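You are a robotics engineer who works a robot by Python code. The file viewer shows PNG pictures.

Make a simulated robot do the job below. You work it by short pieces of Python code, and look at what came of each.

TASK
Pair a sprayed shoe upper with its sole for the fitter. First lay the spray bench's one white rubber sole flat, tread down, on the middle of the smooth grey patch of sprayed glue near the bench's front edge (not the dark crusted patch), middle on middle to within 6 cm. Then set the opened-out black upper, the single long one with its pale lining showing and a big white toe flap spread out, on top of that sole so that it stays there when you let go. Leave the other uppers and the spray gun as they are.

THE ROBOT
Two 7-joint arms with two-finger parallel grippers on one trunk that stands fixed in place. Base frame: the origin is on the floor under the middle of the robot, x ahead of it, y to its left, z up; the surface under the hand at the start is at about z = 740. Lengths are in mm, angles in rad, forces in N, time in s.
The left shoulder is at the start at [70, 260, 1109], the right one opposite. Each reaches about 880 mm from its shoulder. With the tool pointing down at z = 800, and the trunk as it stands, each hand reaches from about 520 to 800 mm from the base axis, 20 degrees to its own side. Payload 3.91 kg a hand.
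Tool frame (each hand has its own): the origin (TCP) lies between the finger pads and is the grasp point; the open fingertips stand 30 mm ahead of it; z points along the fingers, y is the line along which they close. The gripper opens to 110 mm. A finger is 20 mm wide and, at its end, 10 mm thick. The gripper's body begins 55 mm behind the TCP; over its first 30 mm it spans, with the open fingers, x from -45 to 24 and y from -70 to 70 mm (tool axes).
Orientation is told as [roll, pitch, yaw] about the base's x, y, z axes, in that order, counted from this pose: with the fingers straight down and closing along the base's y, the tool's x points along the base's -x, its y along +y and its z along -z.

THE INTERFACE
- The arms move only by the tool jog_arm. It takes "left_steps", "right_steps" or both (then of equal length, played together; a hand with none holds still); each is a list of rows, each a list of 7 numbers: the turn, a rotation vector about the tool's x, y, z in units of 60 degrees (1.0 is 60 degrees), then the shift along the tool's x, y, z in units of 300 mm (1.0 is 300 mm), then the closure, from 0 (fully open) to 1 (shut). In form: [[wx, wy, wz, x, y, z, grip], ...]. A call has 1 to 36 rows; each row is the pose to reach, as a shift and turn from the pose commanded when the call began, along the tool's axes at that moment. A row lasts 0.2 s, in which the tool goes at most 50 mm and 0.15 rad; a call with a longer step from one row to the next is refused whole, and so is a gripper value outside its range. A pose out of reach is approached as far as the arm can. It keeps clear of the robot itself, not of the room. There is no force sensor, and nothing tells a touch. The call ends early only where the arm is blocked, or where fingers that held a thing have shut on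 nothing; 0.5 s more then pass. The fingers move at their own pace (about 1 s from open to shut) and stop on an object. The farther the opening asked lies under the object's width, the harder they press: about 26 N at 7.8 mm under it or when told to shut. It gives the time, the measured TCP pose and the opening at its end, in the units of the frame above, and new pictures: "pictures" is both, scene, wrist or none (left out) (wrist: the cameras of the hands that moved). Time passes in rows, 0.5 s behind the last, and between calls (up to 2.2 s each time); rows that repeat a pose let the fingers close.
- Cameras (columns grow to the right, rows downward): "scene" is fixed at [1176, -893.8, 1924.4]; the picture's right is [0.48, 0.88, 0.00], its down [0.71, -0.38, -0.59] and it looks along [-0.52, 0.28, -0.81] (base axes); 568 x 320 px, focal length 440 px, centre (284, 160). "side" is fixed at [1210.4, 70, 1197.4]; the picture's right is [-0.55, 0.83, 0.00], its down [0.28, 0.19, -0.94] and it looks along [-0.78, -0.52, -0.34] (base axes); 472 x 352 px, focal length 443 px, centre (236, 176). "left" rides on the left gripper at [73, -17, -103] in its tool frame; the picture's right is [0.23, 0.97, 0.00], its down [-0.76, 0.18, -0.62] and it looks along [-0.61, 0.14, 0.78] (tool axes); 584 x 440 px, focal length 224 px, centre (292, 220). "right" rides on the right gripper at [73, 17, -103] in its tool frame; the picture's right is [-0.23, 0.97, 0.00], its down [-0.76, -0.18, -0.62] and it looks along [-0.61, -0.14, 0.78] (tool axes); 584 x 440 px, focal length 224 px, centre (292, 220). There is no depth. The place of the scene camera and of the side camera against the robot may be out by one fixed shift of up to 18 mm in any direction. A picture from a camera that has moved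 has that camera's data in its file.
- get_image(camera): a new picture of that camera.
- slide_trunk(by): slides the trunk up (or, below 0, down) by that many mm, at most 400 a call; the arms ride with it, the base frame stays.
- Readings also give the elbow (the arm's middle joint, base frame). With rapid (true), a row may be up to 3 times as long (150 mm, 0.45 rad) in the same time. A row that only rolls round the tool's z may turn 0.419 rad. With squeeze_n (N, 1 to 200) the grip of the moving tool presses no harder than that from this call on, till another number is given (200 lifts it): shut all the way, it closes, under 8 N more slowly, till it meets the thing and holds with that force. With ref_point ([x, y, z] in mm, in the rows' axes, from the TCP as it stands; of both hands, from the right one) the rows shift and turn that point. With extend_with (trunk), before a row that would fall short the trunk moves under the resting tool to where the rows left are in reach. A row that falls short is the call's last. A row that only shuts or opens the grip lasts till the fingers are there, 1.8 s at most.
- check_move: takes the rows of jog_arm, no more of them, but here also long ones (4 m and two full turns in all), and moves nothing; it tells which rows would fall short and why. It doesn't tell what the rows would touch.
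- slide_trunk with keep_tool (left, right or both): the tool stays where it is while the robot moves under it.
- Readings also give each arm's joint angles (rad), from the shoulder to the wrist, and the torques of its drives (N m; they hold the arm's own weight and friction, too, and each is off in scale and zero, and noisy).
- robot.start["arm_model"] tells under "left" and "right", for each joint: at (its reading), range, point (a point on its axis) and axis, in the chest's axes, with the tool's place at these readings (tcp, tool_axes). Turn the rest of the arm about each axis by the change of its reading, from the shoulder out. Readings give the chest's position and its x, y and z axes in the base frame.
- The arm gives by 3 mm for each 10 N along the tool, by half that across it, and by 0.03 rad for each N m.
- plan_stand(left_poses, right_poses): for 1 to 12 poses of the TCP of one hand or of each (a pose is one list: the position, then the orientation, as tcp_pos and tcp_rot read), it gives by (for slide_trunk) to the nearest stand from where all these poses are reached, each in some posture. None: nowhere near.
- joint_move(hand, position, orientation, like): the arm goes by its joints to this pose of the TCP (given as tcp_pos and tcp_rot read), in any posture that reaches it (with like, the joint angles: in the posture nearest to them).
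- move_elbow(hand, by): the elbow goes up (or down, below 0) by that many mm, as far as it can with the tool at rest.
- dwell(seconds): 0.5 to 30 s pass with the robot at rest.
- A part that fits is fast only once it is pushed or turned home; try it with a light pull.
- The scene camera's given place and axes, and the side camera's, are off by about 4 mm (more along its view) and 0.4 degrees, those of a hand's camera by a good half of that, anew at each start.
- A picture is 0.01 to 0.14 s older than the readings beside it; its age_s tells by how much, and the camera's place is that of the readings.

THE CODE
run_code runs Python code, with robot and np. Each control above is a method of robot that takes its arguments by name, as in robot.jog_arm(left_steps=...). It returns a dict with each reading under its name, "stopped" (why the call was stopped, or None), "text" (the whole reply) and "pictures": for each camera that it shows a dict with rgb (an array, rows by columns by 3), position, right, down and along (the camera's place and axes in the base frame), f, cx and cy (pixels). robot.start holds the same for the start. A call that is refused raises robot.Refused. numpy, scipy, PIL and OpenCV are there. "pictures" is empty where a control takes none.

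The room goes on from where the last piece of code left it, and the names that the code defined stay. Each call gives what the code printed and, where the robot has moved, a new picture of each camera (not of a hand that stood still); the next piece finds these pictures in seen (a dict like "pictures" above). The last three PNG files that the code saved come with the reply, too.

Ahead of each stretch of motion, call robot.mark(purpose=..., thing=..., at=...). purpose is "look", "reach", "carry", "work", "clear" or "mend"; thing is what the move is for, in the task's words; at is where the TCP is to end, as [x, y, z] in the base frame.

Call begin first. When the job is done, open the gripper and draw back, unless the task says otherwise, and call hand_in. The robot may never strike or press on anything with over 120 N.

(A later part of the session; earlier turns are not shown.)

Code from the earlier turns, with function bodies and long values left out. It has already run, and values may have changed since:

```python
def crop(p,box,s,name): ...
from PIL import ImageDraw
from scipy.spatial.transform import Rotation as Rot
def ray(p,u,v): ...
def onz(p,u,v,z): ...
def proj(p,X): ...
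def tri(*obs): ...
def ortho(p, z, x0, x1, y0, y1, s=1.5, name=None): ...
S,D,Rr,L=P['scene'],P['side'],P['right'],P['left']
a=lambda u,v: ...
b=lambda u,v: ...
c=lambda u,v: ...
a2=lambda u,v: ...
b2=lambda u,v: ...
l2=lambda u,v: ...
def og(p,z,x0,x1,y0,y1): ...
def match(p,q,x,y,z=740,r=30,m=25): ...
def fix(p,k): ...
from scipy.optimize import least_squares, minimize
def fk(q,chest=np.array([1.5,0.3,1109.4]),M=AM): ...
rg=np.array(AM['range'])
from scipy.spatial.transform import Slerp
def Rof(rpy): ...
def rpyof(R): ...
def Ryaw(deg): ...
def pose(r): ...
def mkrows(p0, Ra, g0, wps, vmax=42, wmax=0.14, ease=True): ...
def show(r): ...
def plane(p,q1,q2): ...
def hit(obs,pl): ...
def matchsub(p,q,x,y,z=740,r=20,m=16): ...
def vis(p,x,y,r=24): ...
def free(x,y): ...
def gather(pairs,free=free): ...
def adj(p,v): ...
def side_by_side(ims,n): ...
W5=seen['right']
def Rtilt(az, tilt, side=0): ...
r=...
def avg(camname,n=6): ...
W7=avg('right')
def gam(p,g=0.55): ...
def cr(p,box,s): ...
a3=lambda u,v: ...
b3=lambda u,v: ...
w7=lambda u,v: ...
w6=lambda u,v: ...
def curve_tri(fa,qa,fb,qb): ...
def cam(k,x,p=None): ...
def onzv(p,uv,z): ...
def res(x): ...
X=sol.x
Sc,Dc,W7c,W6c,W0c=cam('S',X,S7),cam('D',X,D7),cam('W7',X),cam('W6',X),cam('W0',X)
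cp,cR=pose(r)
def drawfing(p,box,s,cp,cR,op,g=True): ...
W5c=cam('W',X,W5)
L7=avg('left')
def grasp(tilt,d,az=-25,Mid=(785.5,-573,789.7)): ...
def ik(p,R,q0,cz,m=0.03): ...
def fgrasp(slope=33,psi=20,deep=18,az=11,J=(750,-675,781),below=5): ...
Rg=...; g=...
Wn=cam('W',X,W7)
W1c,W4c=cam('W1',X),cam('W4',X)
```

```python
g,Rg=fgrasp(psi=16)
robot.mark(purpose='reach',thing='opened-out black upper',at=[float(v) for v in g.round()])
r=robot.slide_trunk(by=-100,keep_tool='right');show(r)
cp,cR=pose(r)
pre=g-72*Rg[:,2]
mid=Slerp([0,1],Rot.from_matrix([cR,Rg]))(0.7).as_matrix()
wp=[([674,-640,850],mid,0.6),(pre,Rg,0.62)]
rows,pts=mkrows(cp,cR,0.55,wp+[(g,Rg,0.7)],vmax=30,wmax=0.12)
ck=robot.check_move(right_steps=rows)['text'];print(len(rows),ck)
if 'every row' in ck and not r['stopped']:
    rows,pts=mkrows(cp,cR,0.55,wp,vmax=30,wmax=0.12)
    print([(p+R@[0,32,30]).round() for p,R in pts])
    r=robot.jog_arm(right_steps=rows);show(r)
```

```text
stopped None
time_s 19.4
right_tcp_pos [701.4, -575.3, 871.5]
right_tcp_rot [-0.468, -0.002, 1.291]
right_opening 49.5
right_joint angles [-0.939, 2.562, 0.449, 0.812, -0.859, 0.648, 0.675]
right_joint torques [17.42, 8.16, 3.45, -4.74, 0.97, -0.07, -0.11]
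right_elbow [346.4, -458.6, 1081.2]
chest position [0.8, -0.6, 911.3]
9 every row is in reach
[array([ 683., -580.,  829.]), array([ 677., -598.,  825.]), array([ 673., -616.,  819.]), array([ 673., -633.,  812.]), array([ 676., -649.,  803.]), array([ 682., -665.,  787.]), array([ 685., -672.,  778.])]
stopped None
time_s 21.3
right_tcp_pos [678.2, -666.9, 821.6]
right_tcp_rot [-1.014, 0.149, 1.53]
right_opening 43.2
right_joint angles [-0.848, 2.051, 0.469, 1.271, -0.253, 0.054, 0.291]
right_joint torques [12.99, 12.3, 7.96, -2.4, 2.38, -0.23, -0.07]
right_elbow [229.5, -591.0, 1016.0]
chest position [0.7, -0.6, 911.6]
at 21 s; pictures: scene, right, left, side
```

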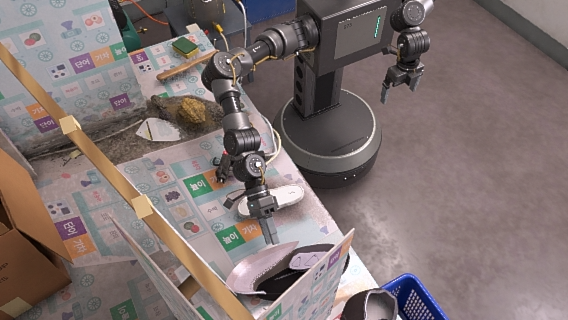

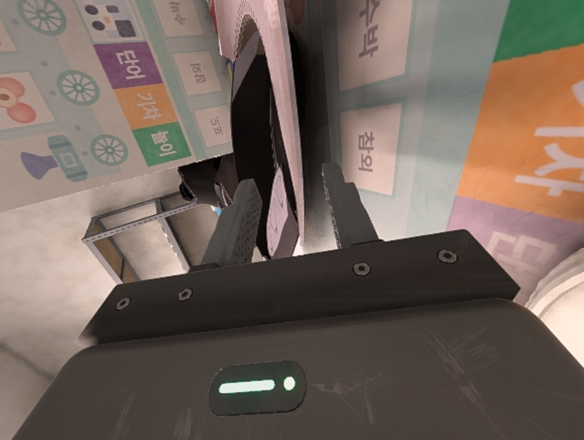

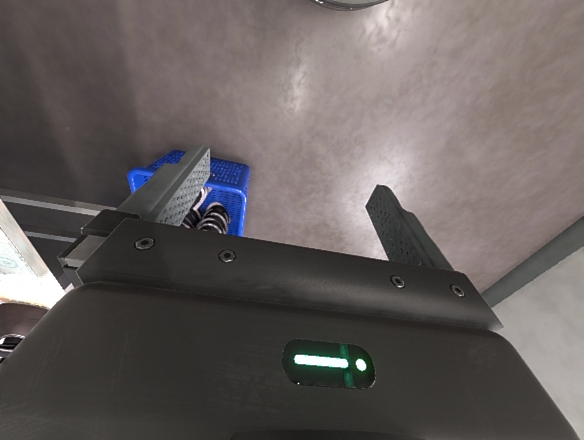

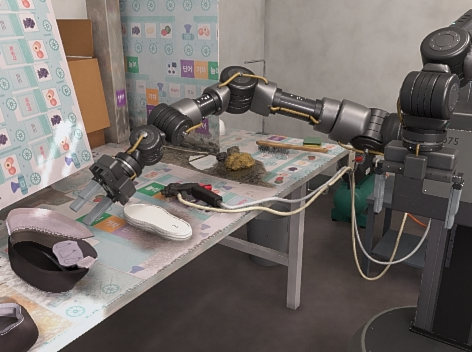

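```python
W8=cam('W',X,avg('right'));S8=cam('S',X,avg('scene'));D8=cam('D',X,avg('side'))
box=(190,0,400,270);s=4.5
im=drawfing(W8,box,s,g,Rg,28);d=ImageDraw.Draw(im)
FO=[(726,-597,793),(719.3,-617.8,795),(715.1,-634.9,795),(712.2,-650.3,795.2),(710,-664.6,795.5),(708.9,-676.5,795.7)]
FI=[(740.8,-631.4,783.9),(745.4,-655.1,781.3),(749.3,-672.5,781),(752.8,-687,782.5),(755.3,-703.6,781.6)]
for Q,col in ((FO,(0,0,255)),(FI,(0,255,0)),([(783.5,-582.7,792.2),(775,-660,775)],(255,255,0))):
    for u,v in (proj(W8,Q)-box[:2])*s:d.ellipse([u-3,v-3,u+3,v+3],fill=col)
im.save('a.png')
side_by_side([ortho(p,765,480,640,-730,-460,2.6) for p in (S8,D8)],'b.png')
cp,cR=pose(r)
rows,pts=mkrows(cp,cR,0.62,[(g,Rg,0.74)],vmax=20)
print(robot.check_move(right_steps=rows)['text'])
rows,pts=mkrows(cp,cR,0.62,[(g,Rg,1),(g+[-15,5,65],Rg,1),(g+[-250,65,65],Rg,1),(g+[-255,65,24],Rg,1),(g+[-255,65,24]-70*Rg[:,2],Rg,1)],vmax=40)
print(robot.check_move(right_steps=rows)['text'])
```

```text
every row is in reach
every row is in reach
at 21 s; pictures: scene, side, a.png, b.png
```

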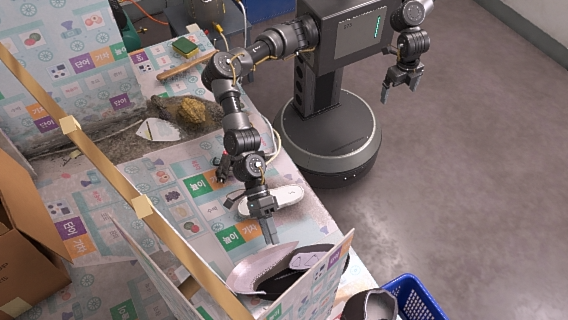

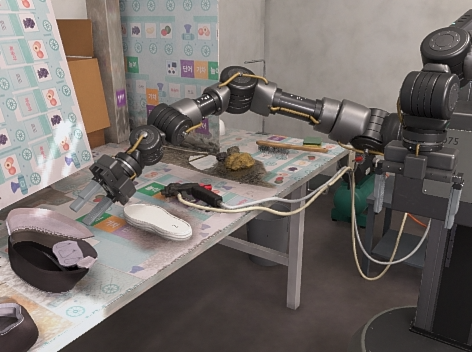

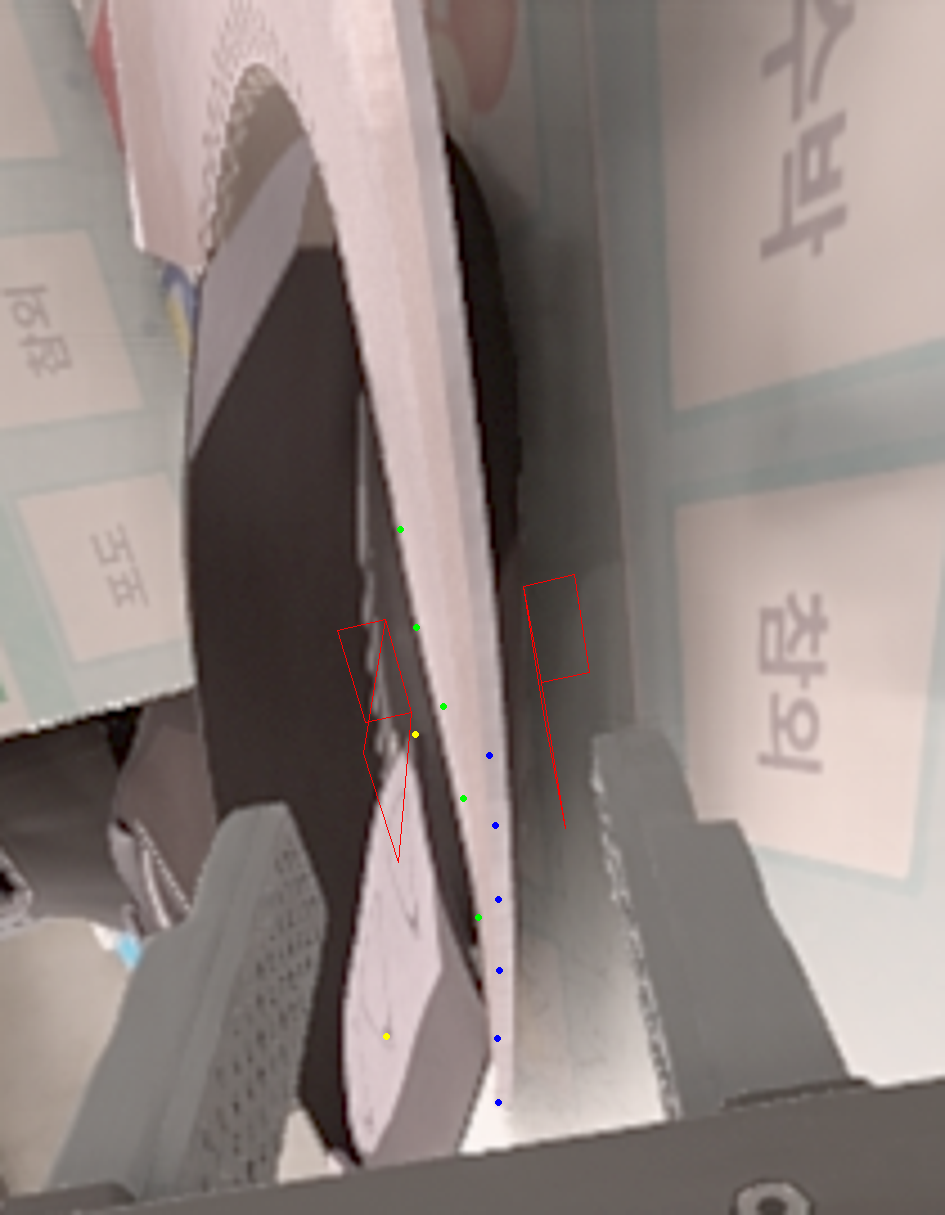

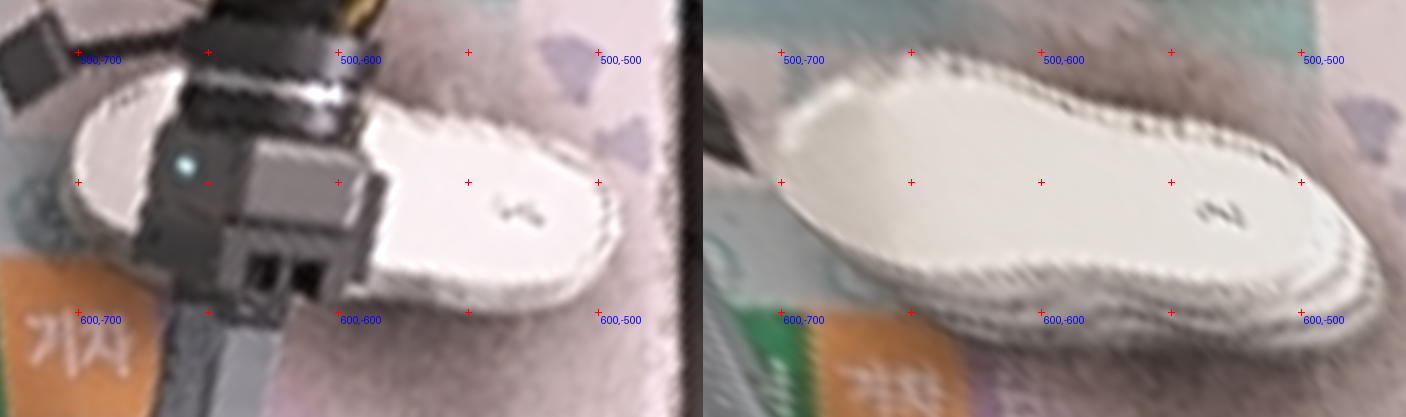

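```python
robot.mark(purpose='reach',thing='opened-out black upper',at=[float(v) for v in g.round()])
rows,pts=mkrows((cp+pre)/2,Slerp([0,1],Rot.from_matrix([cR,Rg]))(0.5).as_matrix(),0.62,[(g,Rg,0.73)],vmax=20)
r=robot.jog_arm(right_steps=rows);show(r);print(g,rpyof(Rg))
W9=cam('W',X,avg('right'));S9=cam('S',X,avg('scene'));D9=cam('D',X,avg('side'))
side_by_side([cr(gam(D8),(0,170,130,305),5.5),cr(gam(D9),(0,170,130,305),5.5)],'a.png')
```

```text
stopped None
time_s 22.7
right_tcp_pos [737.1, -674.4, 781.5]
right_tcp_rot [-1.015, 0.148, 1.527]
right_opening 31.3
right_joint angles [-1.162, 2.206, 0.557, 0.949, -0.105, 0.176, 0.401]
right_joint torques [15.54, 7.59, 5.61, -3.46, 2.03, -0.34, -0.17]
right_elbow [300.2, -554.4, 980.9]
chest position [0.7, -0.6, 911.6]
[ 737.78067104 -674.04488913  782.7093638 ] [-1.01273606  0.15069254  1.52677911]
at 23 s; pictures: scene, right, side, a.png
```

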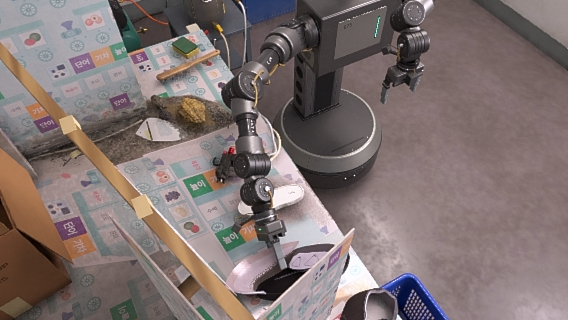

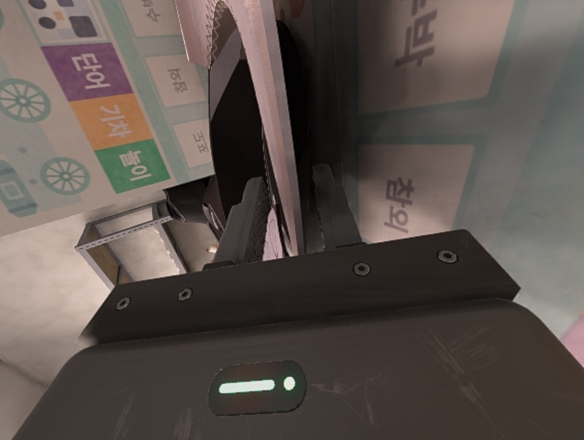

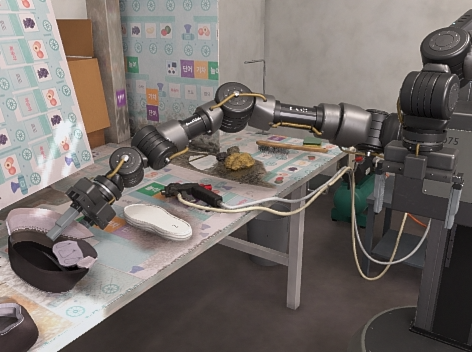

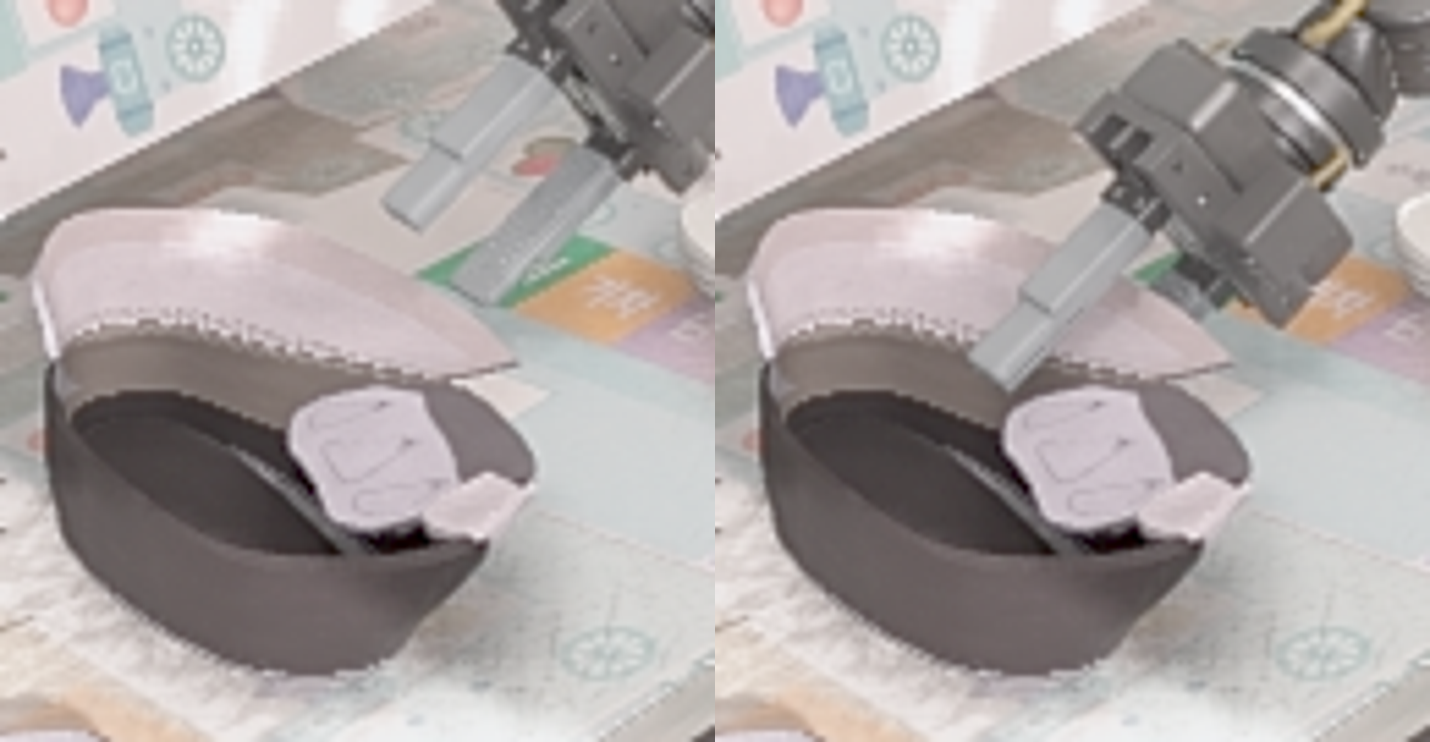

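```python
r=robot.jog_arm(right_steps=[[0,0,0,0,0,0,1.0]]);show(r)
W10=cam('W',X,avg('right'));S10=cam('S',X,avg('scene'));D10=cam('D',X,avg('side'))
side_by_side([cr(gam(D9),(0,170,130,305),5.5),cr(gam(D10),(0,170,130,305),5.5)],'a.png')
side_by_side([cr(gam(W9),(170,0,390,280),3.2),cr(gam(W10),(170,0,390,280),3.2)],'b.png')
```

```text
stopped None
time_s 23.4
right_tcp_pos [737.4, -674.6, 781.1]
right_tcp_rot [-1.007, 0.155, 1.527]
right_opening 2.8
right_joint angles [-1.161, 2.208, 0.553, 0.948, -0.108, 0.173, 0.398]
right_joint torques [15.47, 8.28, 5.29, -3.16, 2.2, -0.2, -0.14]
right_elbow [300.3, -553.8, 982.2]
chest position [0.8, -0.6, 911.6]
at 23 s; pictures: scene, right, side, a.png, b.png
```

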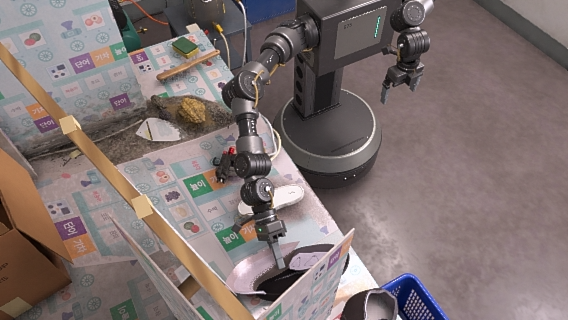

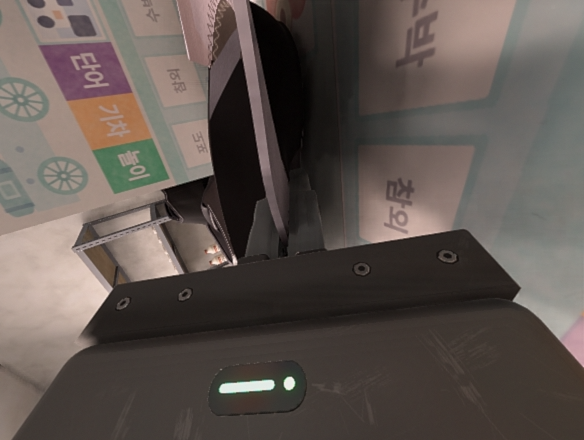

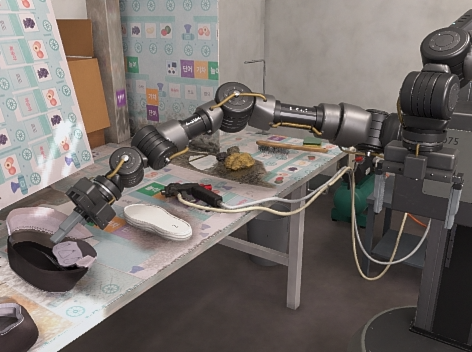

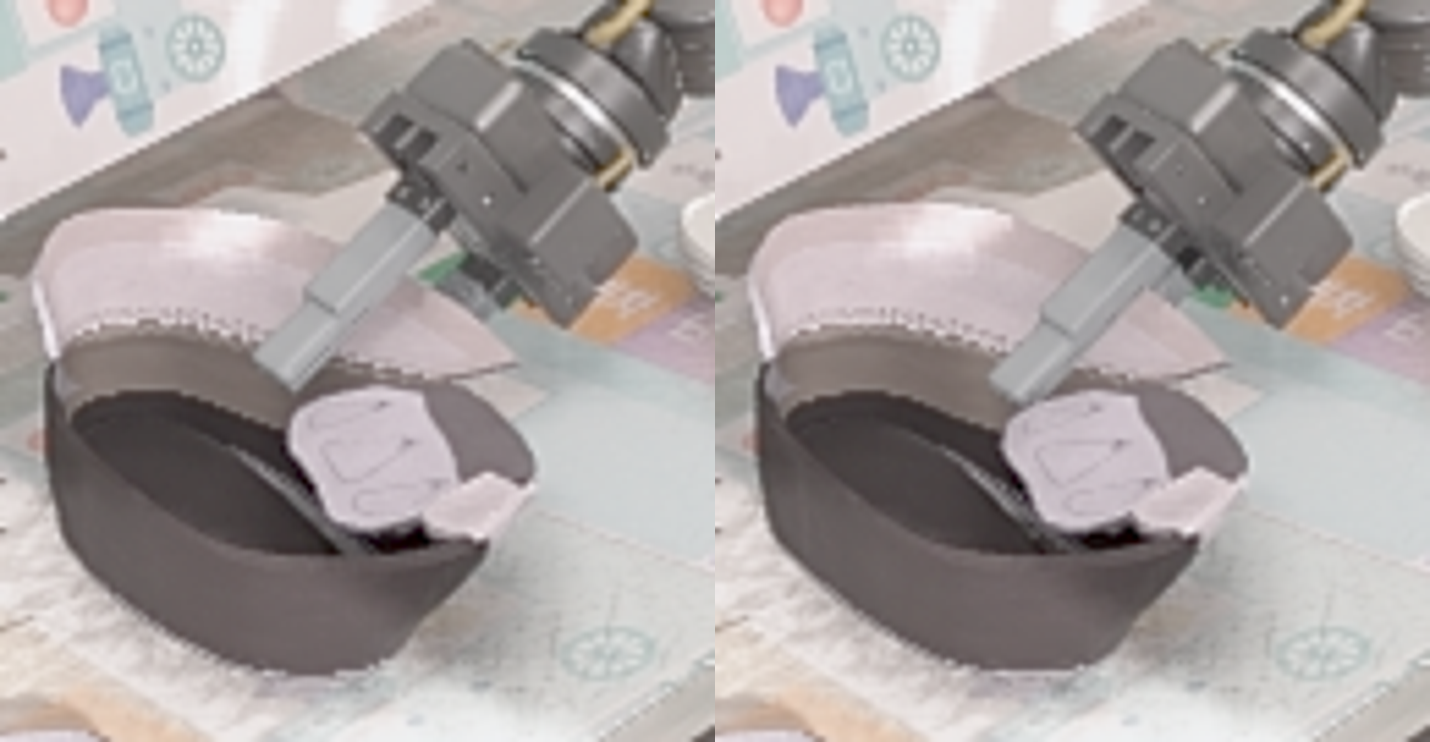

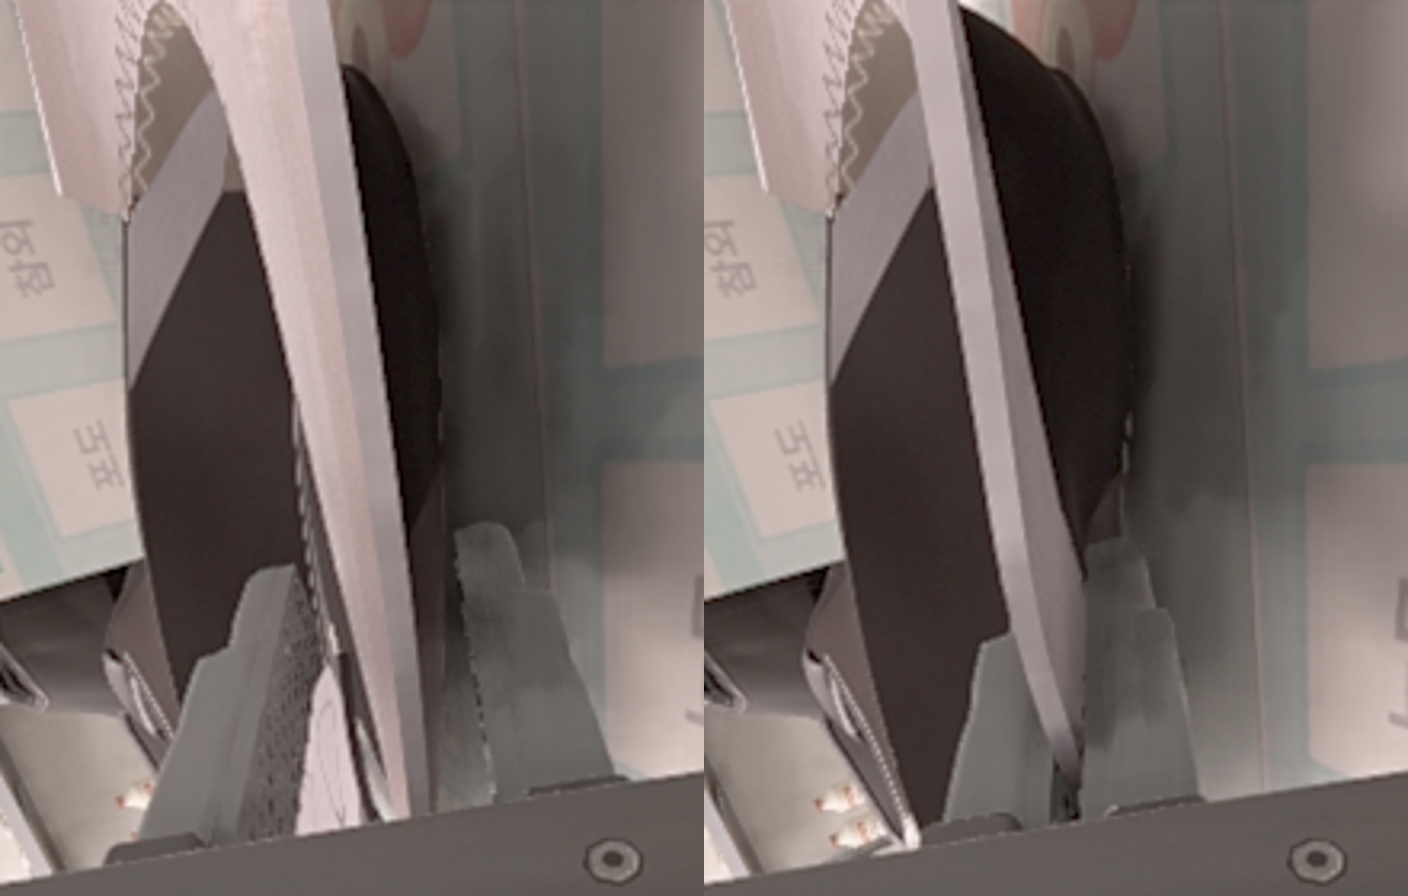

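```python
gp,gR=pose(r)
robot.mark(purpose='carry',thing='opened-out black upper',at=[483,-610,806])
rows,pts=mkrows(gp,gR,1,[(gp+[-8,2,35],gR,1),(gp+[-40,10,70],gR,1)],vmax=22)
r=robot.jog_arm(right_steps=rows);show(r)
W11=cam('W',X,avg('right'));S11=cam('S',X,avg('scene'));D11=cam('D',X,avg('side'))
side_by_side([cr(gam(D11),(0,140,150,290),5),cr(gam(S11),(210,170,370,320),4.5)],'a.png')
side_by_side([cr(gam(W10),(170,0,390,280),3.2),cr(gam(W11),(170,0,390,280),3.2)],'b.png')
```

```text
stopped None
time_s 24.8
right_tcp_pos [697.9, -665.4, 851.7]
right_tcp_rot [-1.007, 0.155, 1.527]
right_opening 2.8
right_joint angles [-0.843, 2.126, 0.468, 1.189, -0.279, 0.117, 0.335]
right_joint torques [13.19, 13.17, 7.69, -3.44, 2.47, -0.17, -0.05]
right_elbow [245.6, -573.7, 1031.3]
chest position [0.8, -0.7, 911.6]
at 25 s; pictures: scene, right, side, a.png, b.png
```

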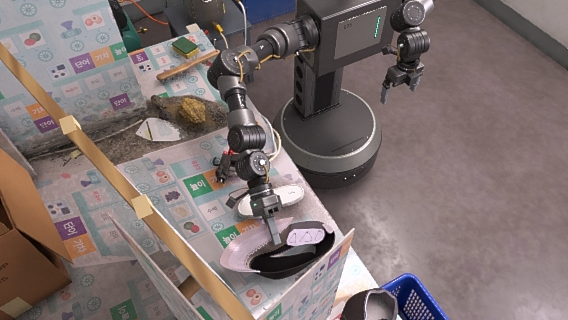

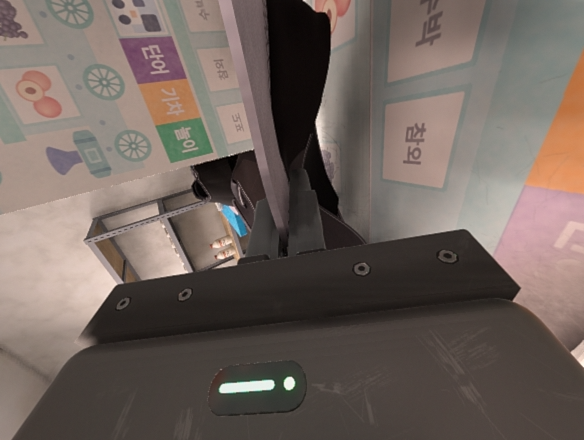

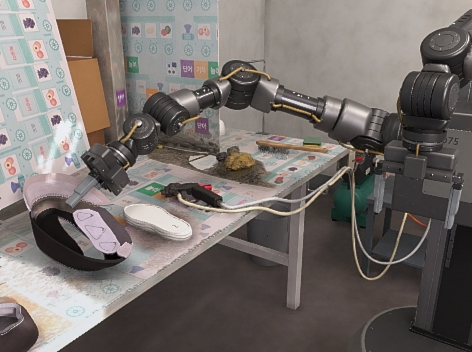

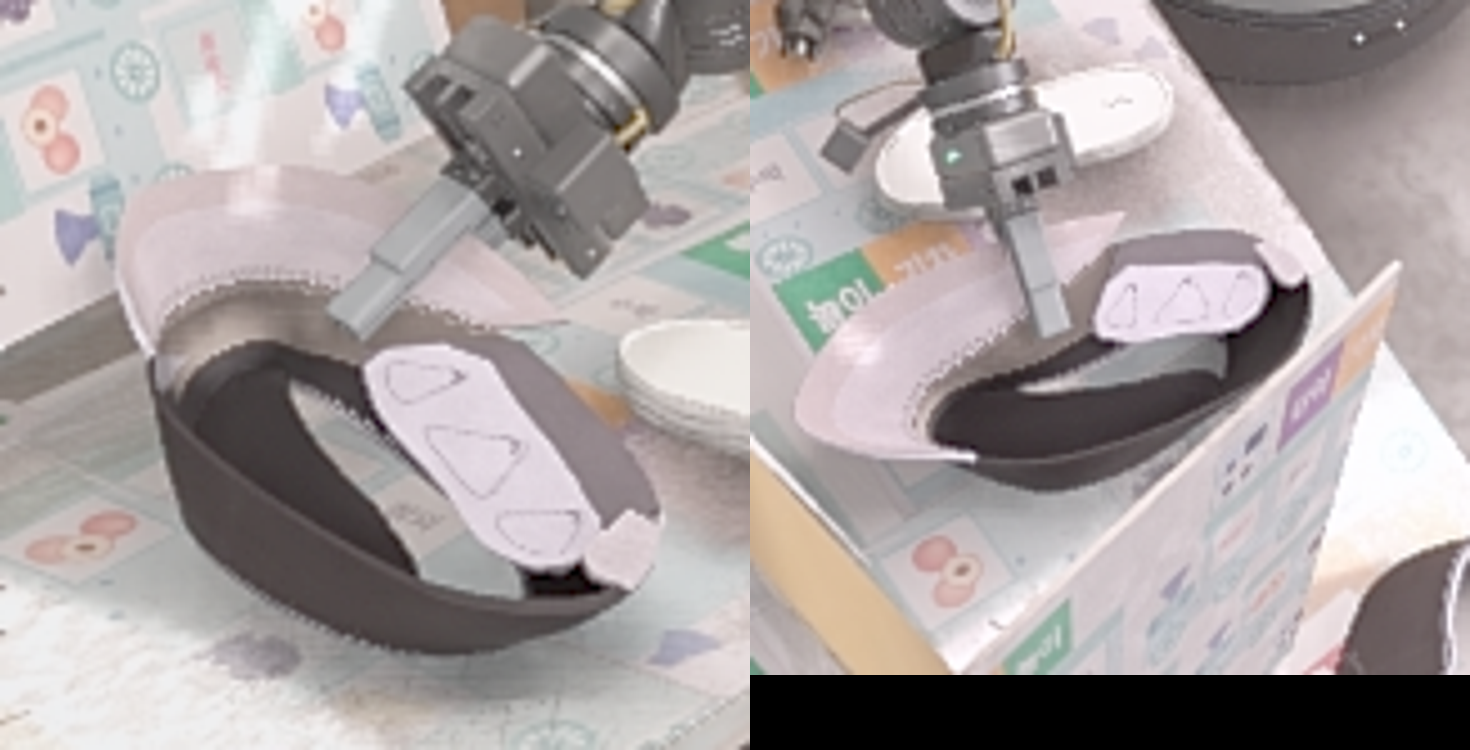

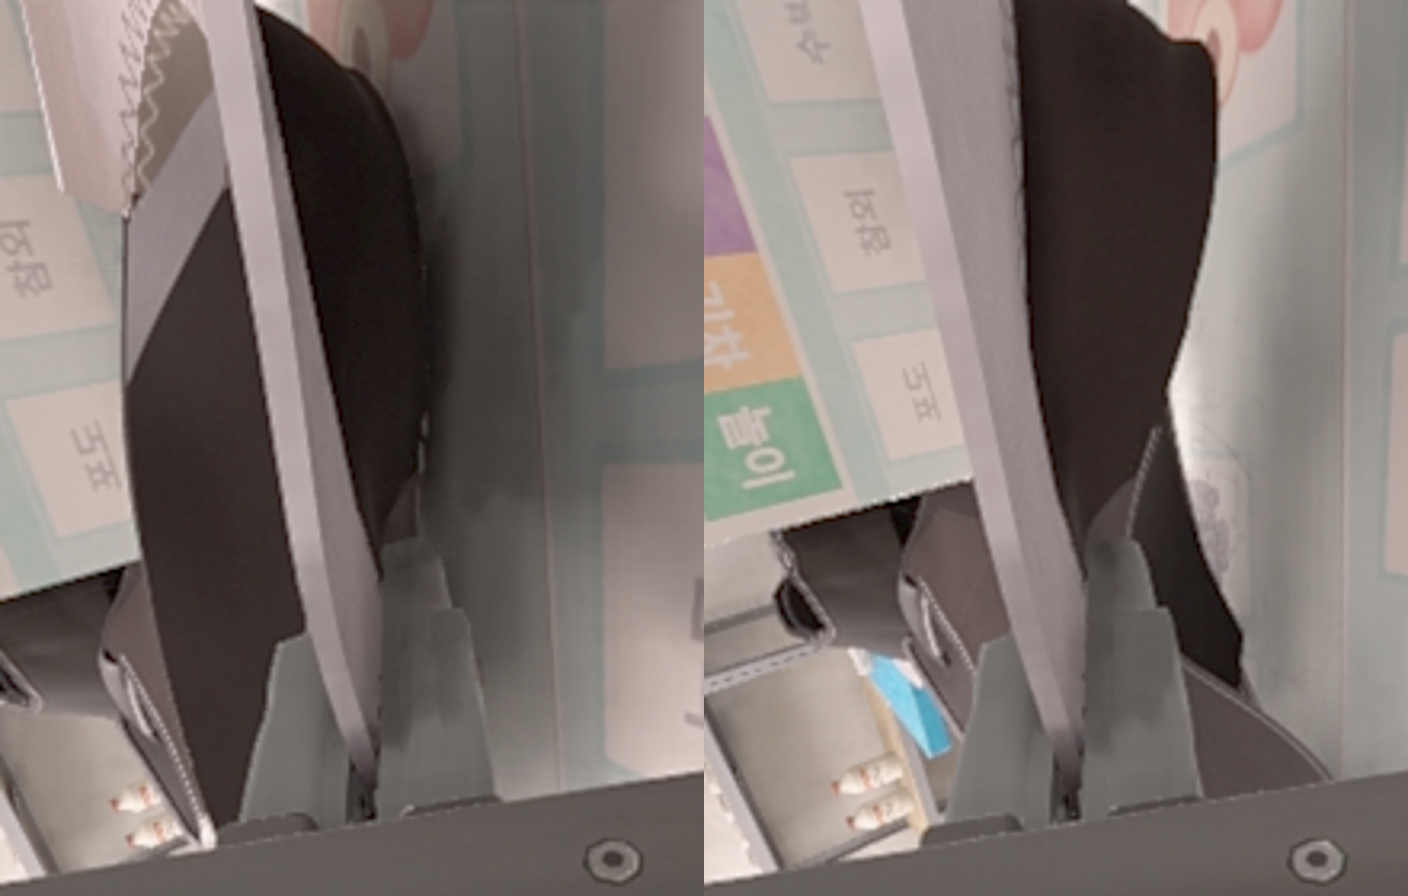

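```python
d11=lambda u,v:(D11,u/5,140+v/5)
s11=lambda u,v:(S11,210+(u-750)/4.5,170+v/4.5)
w11=lambda u,v:(W11,170+(u-704)/3.2,v/3.2)
cp,cR=pose(r);sh=cp-gp;print('shift',sh)
for n,o,rest in [('mark1',(d11(458,378),s11(1134,287)),tri(a3(760,245),b3(630,437))[0]),('mark2',(d11(516,445),s11(1192,283)),tri(a3(898,228),b3(672,498))[0]),('mark3',(d11(572,516),s11(1243,277)),tri(b3(715,567),w7(700,900))[0]),('flap end',(d11(150,358),s11(975,458)),tri(a3(460,572),b3(90,360))[0]),('flap tip',(d11(568,322),s11(1126,212)),tri(a3(755,100),b3(848,372))[0]),('tab',(d11(632,590),s11(1303,283)),np.array([818,-500,799]))]:
    t=tri(*o);print(n,t,'rest',rest,'sag',(t[0]-sh-rest).round())
print('hole tip',tri(d11(290,382),s11(1015,390),w11(1168,390)))
print('far collar');curve_tri(w11,[(1180,460),(1205,560),(1240,635),(1243,680)],s11,[(1015,390),(1080,390),(1140,378),(1200,368),(1222,378),(1228,350)])
print('far collar d');curve_tri(d11,[(300,430),(350,485),(400,540),(415,575)],s11,[(1015,390),(1080,390),(1140,378),(1200,368),(1222,378),(1228,350)])
print('far rim');curve_tri(d11,[(180,430),(250,500),(350,560),(450,595),(550,603)],s11,[(975,458),(1060,452),(1140,432),(1220,400),(1280,360),(1308,320),(1308,285)])
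print('toe bottom',tri(w11(1205,45),s11(960,425)),tri(w11(1205,45),d11(215,375)))
crop(gam(W11,0.4),(200,0,400,270),4,'a.png')
side_by_side([cr(gam(D11,0.4),(10,180,140,280),6),cr(gam(S11,0.4),(225,205,345,290),6)],'b.png')
```

```text
shift [-39.5   9.2  70.6]
mark1 (array([ 718.1, -607.3,  831.7]), [0.5, 0.5]) rest [ 766.  -620.4  786.9] sag [ -8.   4. -26.]
mark2 (array([ 724.7, -569.5,  814.9]), [0.6, 0.6]) rest [ 783.5 -581.9  792.3] sag [-19.   3. -48.]
mark3 (array([ 729.7, -534.2,  797.2]), [0.1, 0.1]) rest [ 800.8 -545.   796.2] sag [-32.   2. -70.]
flap end (array([ 766.4, -740.4,  825.3]), [0.4, 0.4]) rest [ 812.6 -747.8  789. ] sag [ -7.  -2. -34.]
flap tip (array([ 676.3, -589.7,  844.7]), [0.0, 0.0]) rest [ 724.8 -598.8  791. ] sag [ -9.  -0. -17.]
tab (array([ 741.5, -495.6,  780.8]), [3.7, 3.7]) rest [ 818 -500  799] sag [-37.  -5. -89.]
hole tip (array([ 731.8, -699.6,  809.1]), [2.2, 2.4, 2.4])
far collar
   (1180, 460) (array([ 736.3, -684.5,  801.2]), [0.1, 0.1]) [1037.  390.]
   (1205, 560) (array([ 745.4, -654.1,  788.3]), [0.1, 0.1]) [1088.  388.]
   (1240, 635) (array([ 747.6, -626.1,  774.8]), [0.0, 0.0]) [1129.  380.]
   (1243, 680) (array([ 751.9, -606.8,  770.3]), [0.1, 0.1]) [1159.  375.]
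far collar d
   (300, 430) (array([ 797.3, -595.2,  844.4]), [0.0, 0.0]) [1219.  377.]
   (350, 485) (array([ 735.6, -662.8,  775.9]), [0.0, 0.0]) [1068.  390.]
   (400, 540) (array([ 705.9, -677.4,  732.3]), [0.0, 0.0]) [1027.  390.]
   (415, 575) (array([ 719.5, -650.6,  730.2]), [0.0, 0.0]) [1074.  390.]
far rim
   (180, 430) (array([ 783.5, -694.4,  813.1]), [1.8, 1.8]) [1059.  452.]
   (250, 500) (array([ 750.3, -712.2,  761. ]), [0.0, 0.0]) [1009.  456.]
   (350, 560) (array([ 791.3, -585.5,  791.3]), [0.1, 0.1]) [1223.  398.]
   (450, 595) (array([ 784.5, -538.2,  788.5]), [0.0, 0.0]) [1283.  356.]
   (550, 603) (array([ 765.5, -507.3,  785.9]), [0.1, 0.1]) [1308.  312.]
toe bottom (array([ 730.3, -744.6,  797.4]), [9.9, 9.9]) (array([ 729.4, -755.6,  798. ]), [2.1, 2.1])
at 25 s; pictures: a.png, b.png
```

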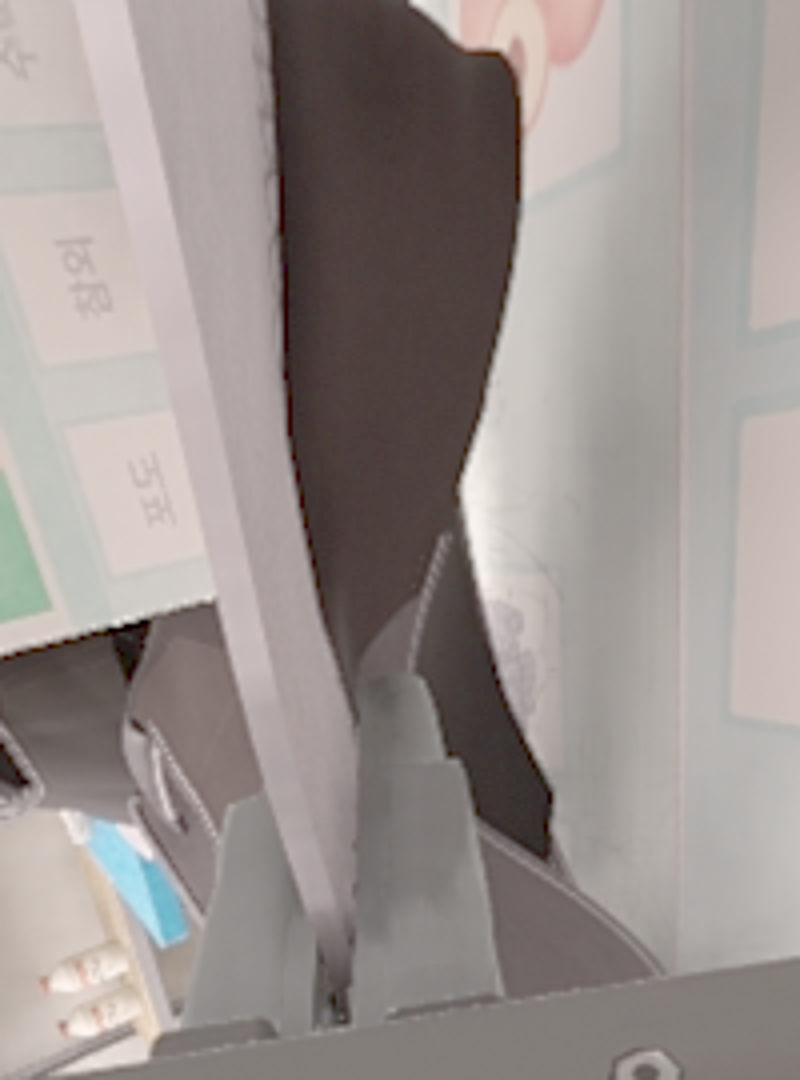

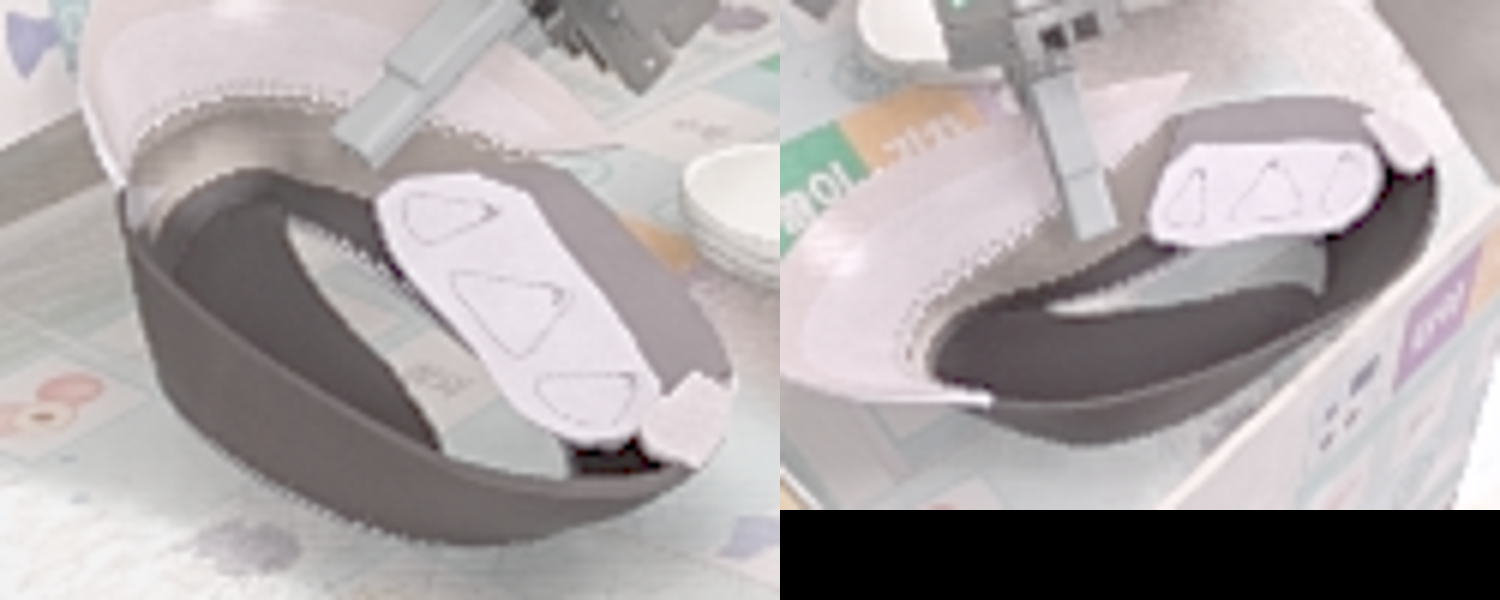

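```python
def Rc(up,heel,yaw=0):
    n=np.array([np.cos(np.radians(-10)),np.sin(np.radians(-10)),0]);t=np.array([-n[1],n[0],0])
    return Rot.from_euler('z',yaw,degrees=True).as_matrix()@Rot.from_rotvec(np.radians(-up*t+heel*n)).as_matrix()@gR
A=np.array([[766,-620.4,786.9],[783.5,-581.9,792.3],[800.8,-545,796.2],[812.6,-747.8,789],[724.8,-598.8,791],[818,-500,799]])
B=np.array([[718.1,-607.3,831.7],[724.7,-569.5,814.9],[729.7,-534.2,797.2],[766.4,-740.4,825.3],[676.3,-589.7,844.7],[741.5,-495.6,780.8]])
FOOT={'heel':(822,-555,742),'farheel':(848,-590,742),'far':(848,-660,742),'toe':(785,-762,742),'near':(775,-680,742),'mid':(802,-657,742),'J':(750,-675,781)}
def rigid(A,B):
    Rr_,e=Rot.align_vectors(B-B.mean(0),A-A.mean(0));print('rotvec deg',np.degrees(Rr_.as_rotvec()).round(1),'err',round(e,1))
    print({k:(Rr_.apply(np.array(v)-A.mean(0))+B.mean(0)).round().tolist() for k,v in FOOT.items()})
rigid(A,B)
R1=Rc(28,8,3)
wp=[([660,-652,885],Rc(14,4,1),1),([590,-632,892],R1,1)]
rows,pts=mkrows(cp,cR,1,wp+[([500,-614,870],R1,1),([490,-616,830],Rc(22,6,3),1),([489,-618,805],Rc(4,0,3),1)],vmax=30,wmax=0.1)
ck=robot.check_move(right_steps=rows)['text'];print(ck,R1.round(2))
if 'every row' in ck:
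    robot.mark(purpose='carry',thing='opened-out black upper',at=[489,-618,805])
    rows,pts=mkrows(cp,cR,1,wp,vmax=30,wmax=0.1)
    r=robot.jog_arm(right_steps=rows);show(r)
def look():
    global Wn,Sn,Dn
    Wn=cam('W',X,avg('right',3));Sn=cam('S',X,avg('scene',3));Dn=cam('D',X,avg('side',3))
    cr(gam(Dn),(50,120,230,260),7).save('a.png');cr(gam(Sn),(190,140,350,260),7).save('b.png');cr(gam(Wn),(170,0,470,270),4).save('c.png')
dn=lambda u,v:(Dn,50+u/7,120+v/7)
sn=lambda u,v:(Sn,190+u/7,140+v/7)
wn=lambda u,v:(Wn,170+u/4,v/4)
look()
```

```text
rotvec deg [-13.9  36.6   4.1] err 14.5
{'heel': [721.0, -560.0, 745.0], 'farheel': [747.0, -594.0, 737.0], 'far': [756.0, -662.0, 751.0], 'toe': [720.0, -760.0, 809.0], 'near': [701.0, -680.0, 799.0], 'mid': [719.0, -658.0, 778.0], 'J': [703.0, -666.0, 843.0]}
every row is in reach [[-0.05 -0.06  1.  ]
 [-1.   -0.06 -0.05]
 [ 0.06 -1.   -0.06]]
stopped None
time_s 27.0
right_tcp_pos [588.7, -628.7, 889.9]
right_tcp_rot [-1.515, 0.062, 1.522]
right_opening 2.8
right_joint angles [-0.422, 1.497, 0.492, 1.768, -0.126, -0.22, -0.105]
right_joint torques [7.36, 20.17, 10.1, 0.22, 3.5, 0.13, -0.04]
right_elbow [92.5, -637.4, 891.0]
chest position [0.8, -0.8, 911.6]
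at 30 s; pictures: scene, right, side, a.png, b.png, c.png
```

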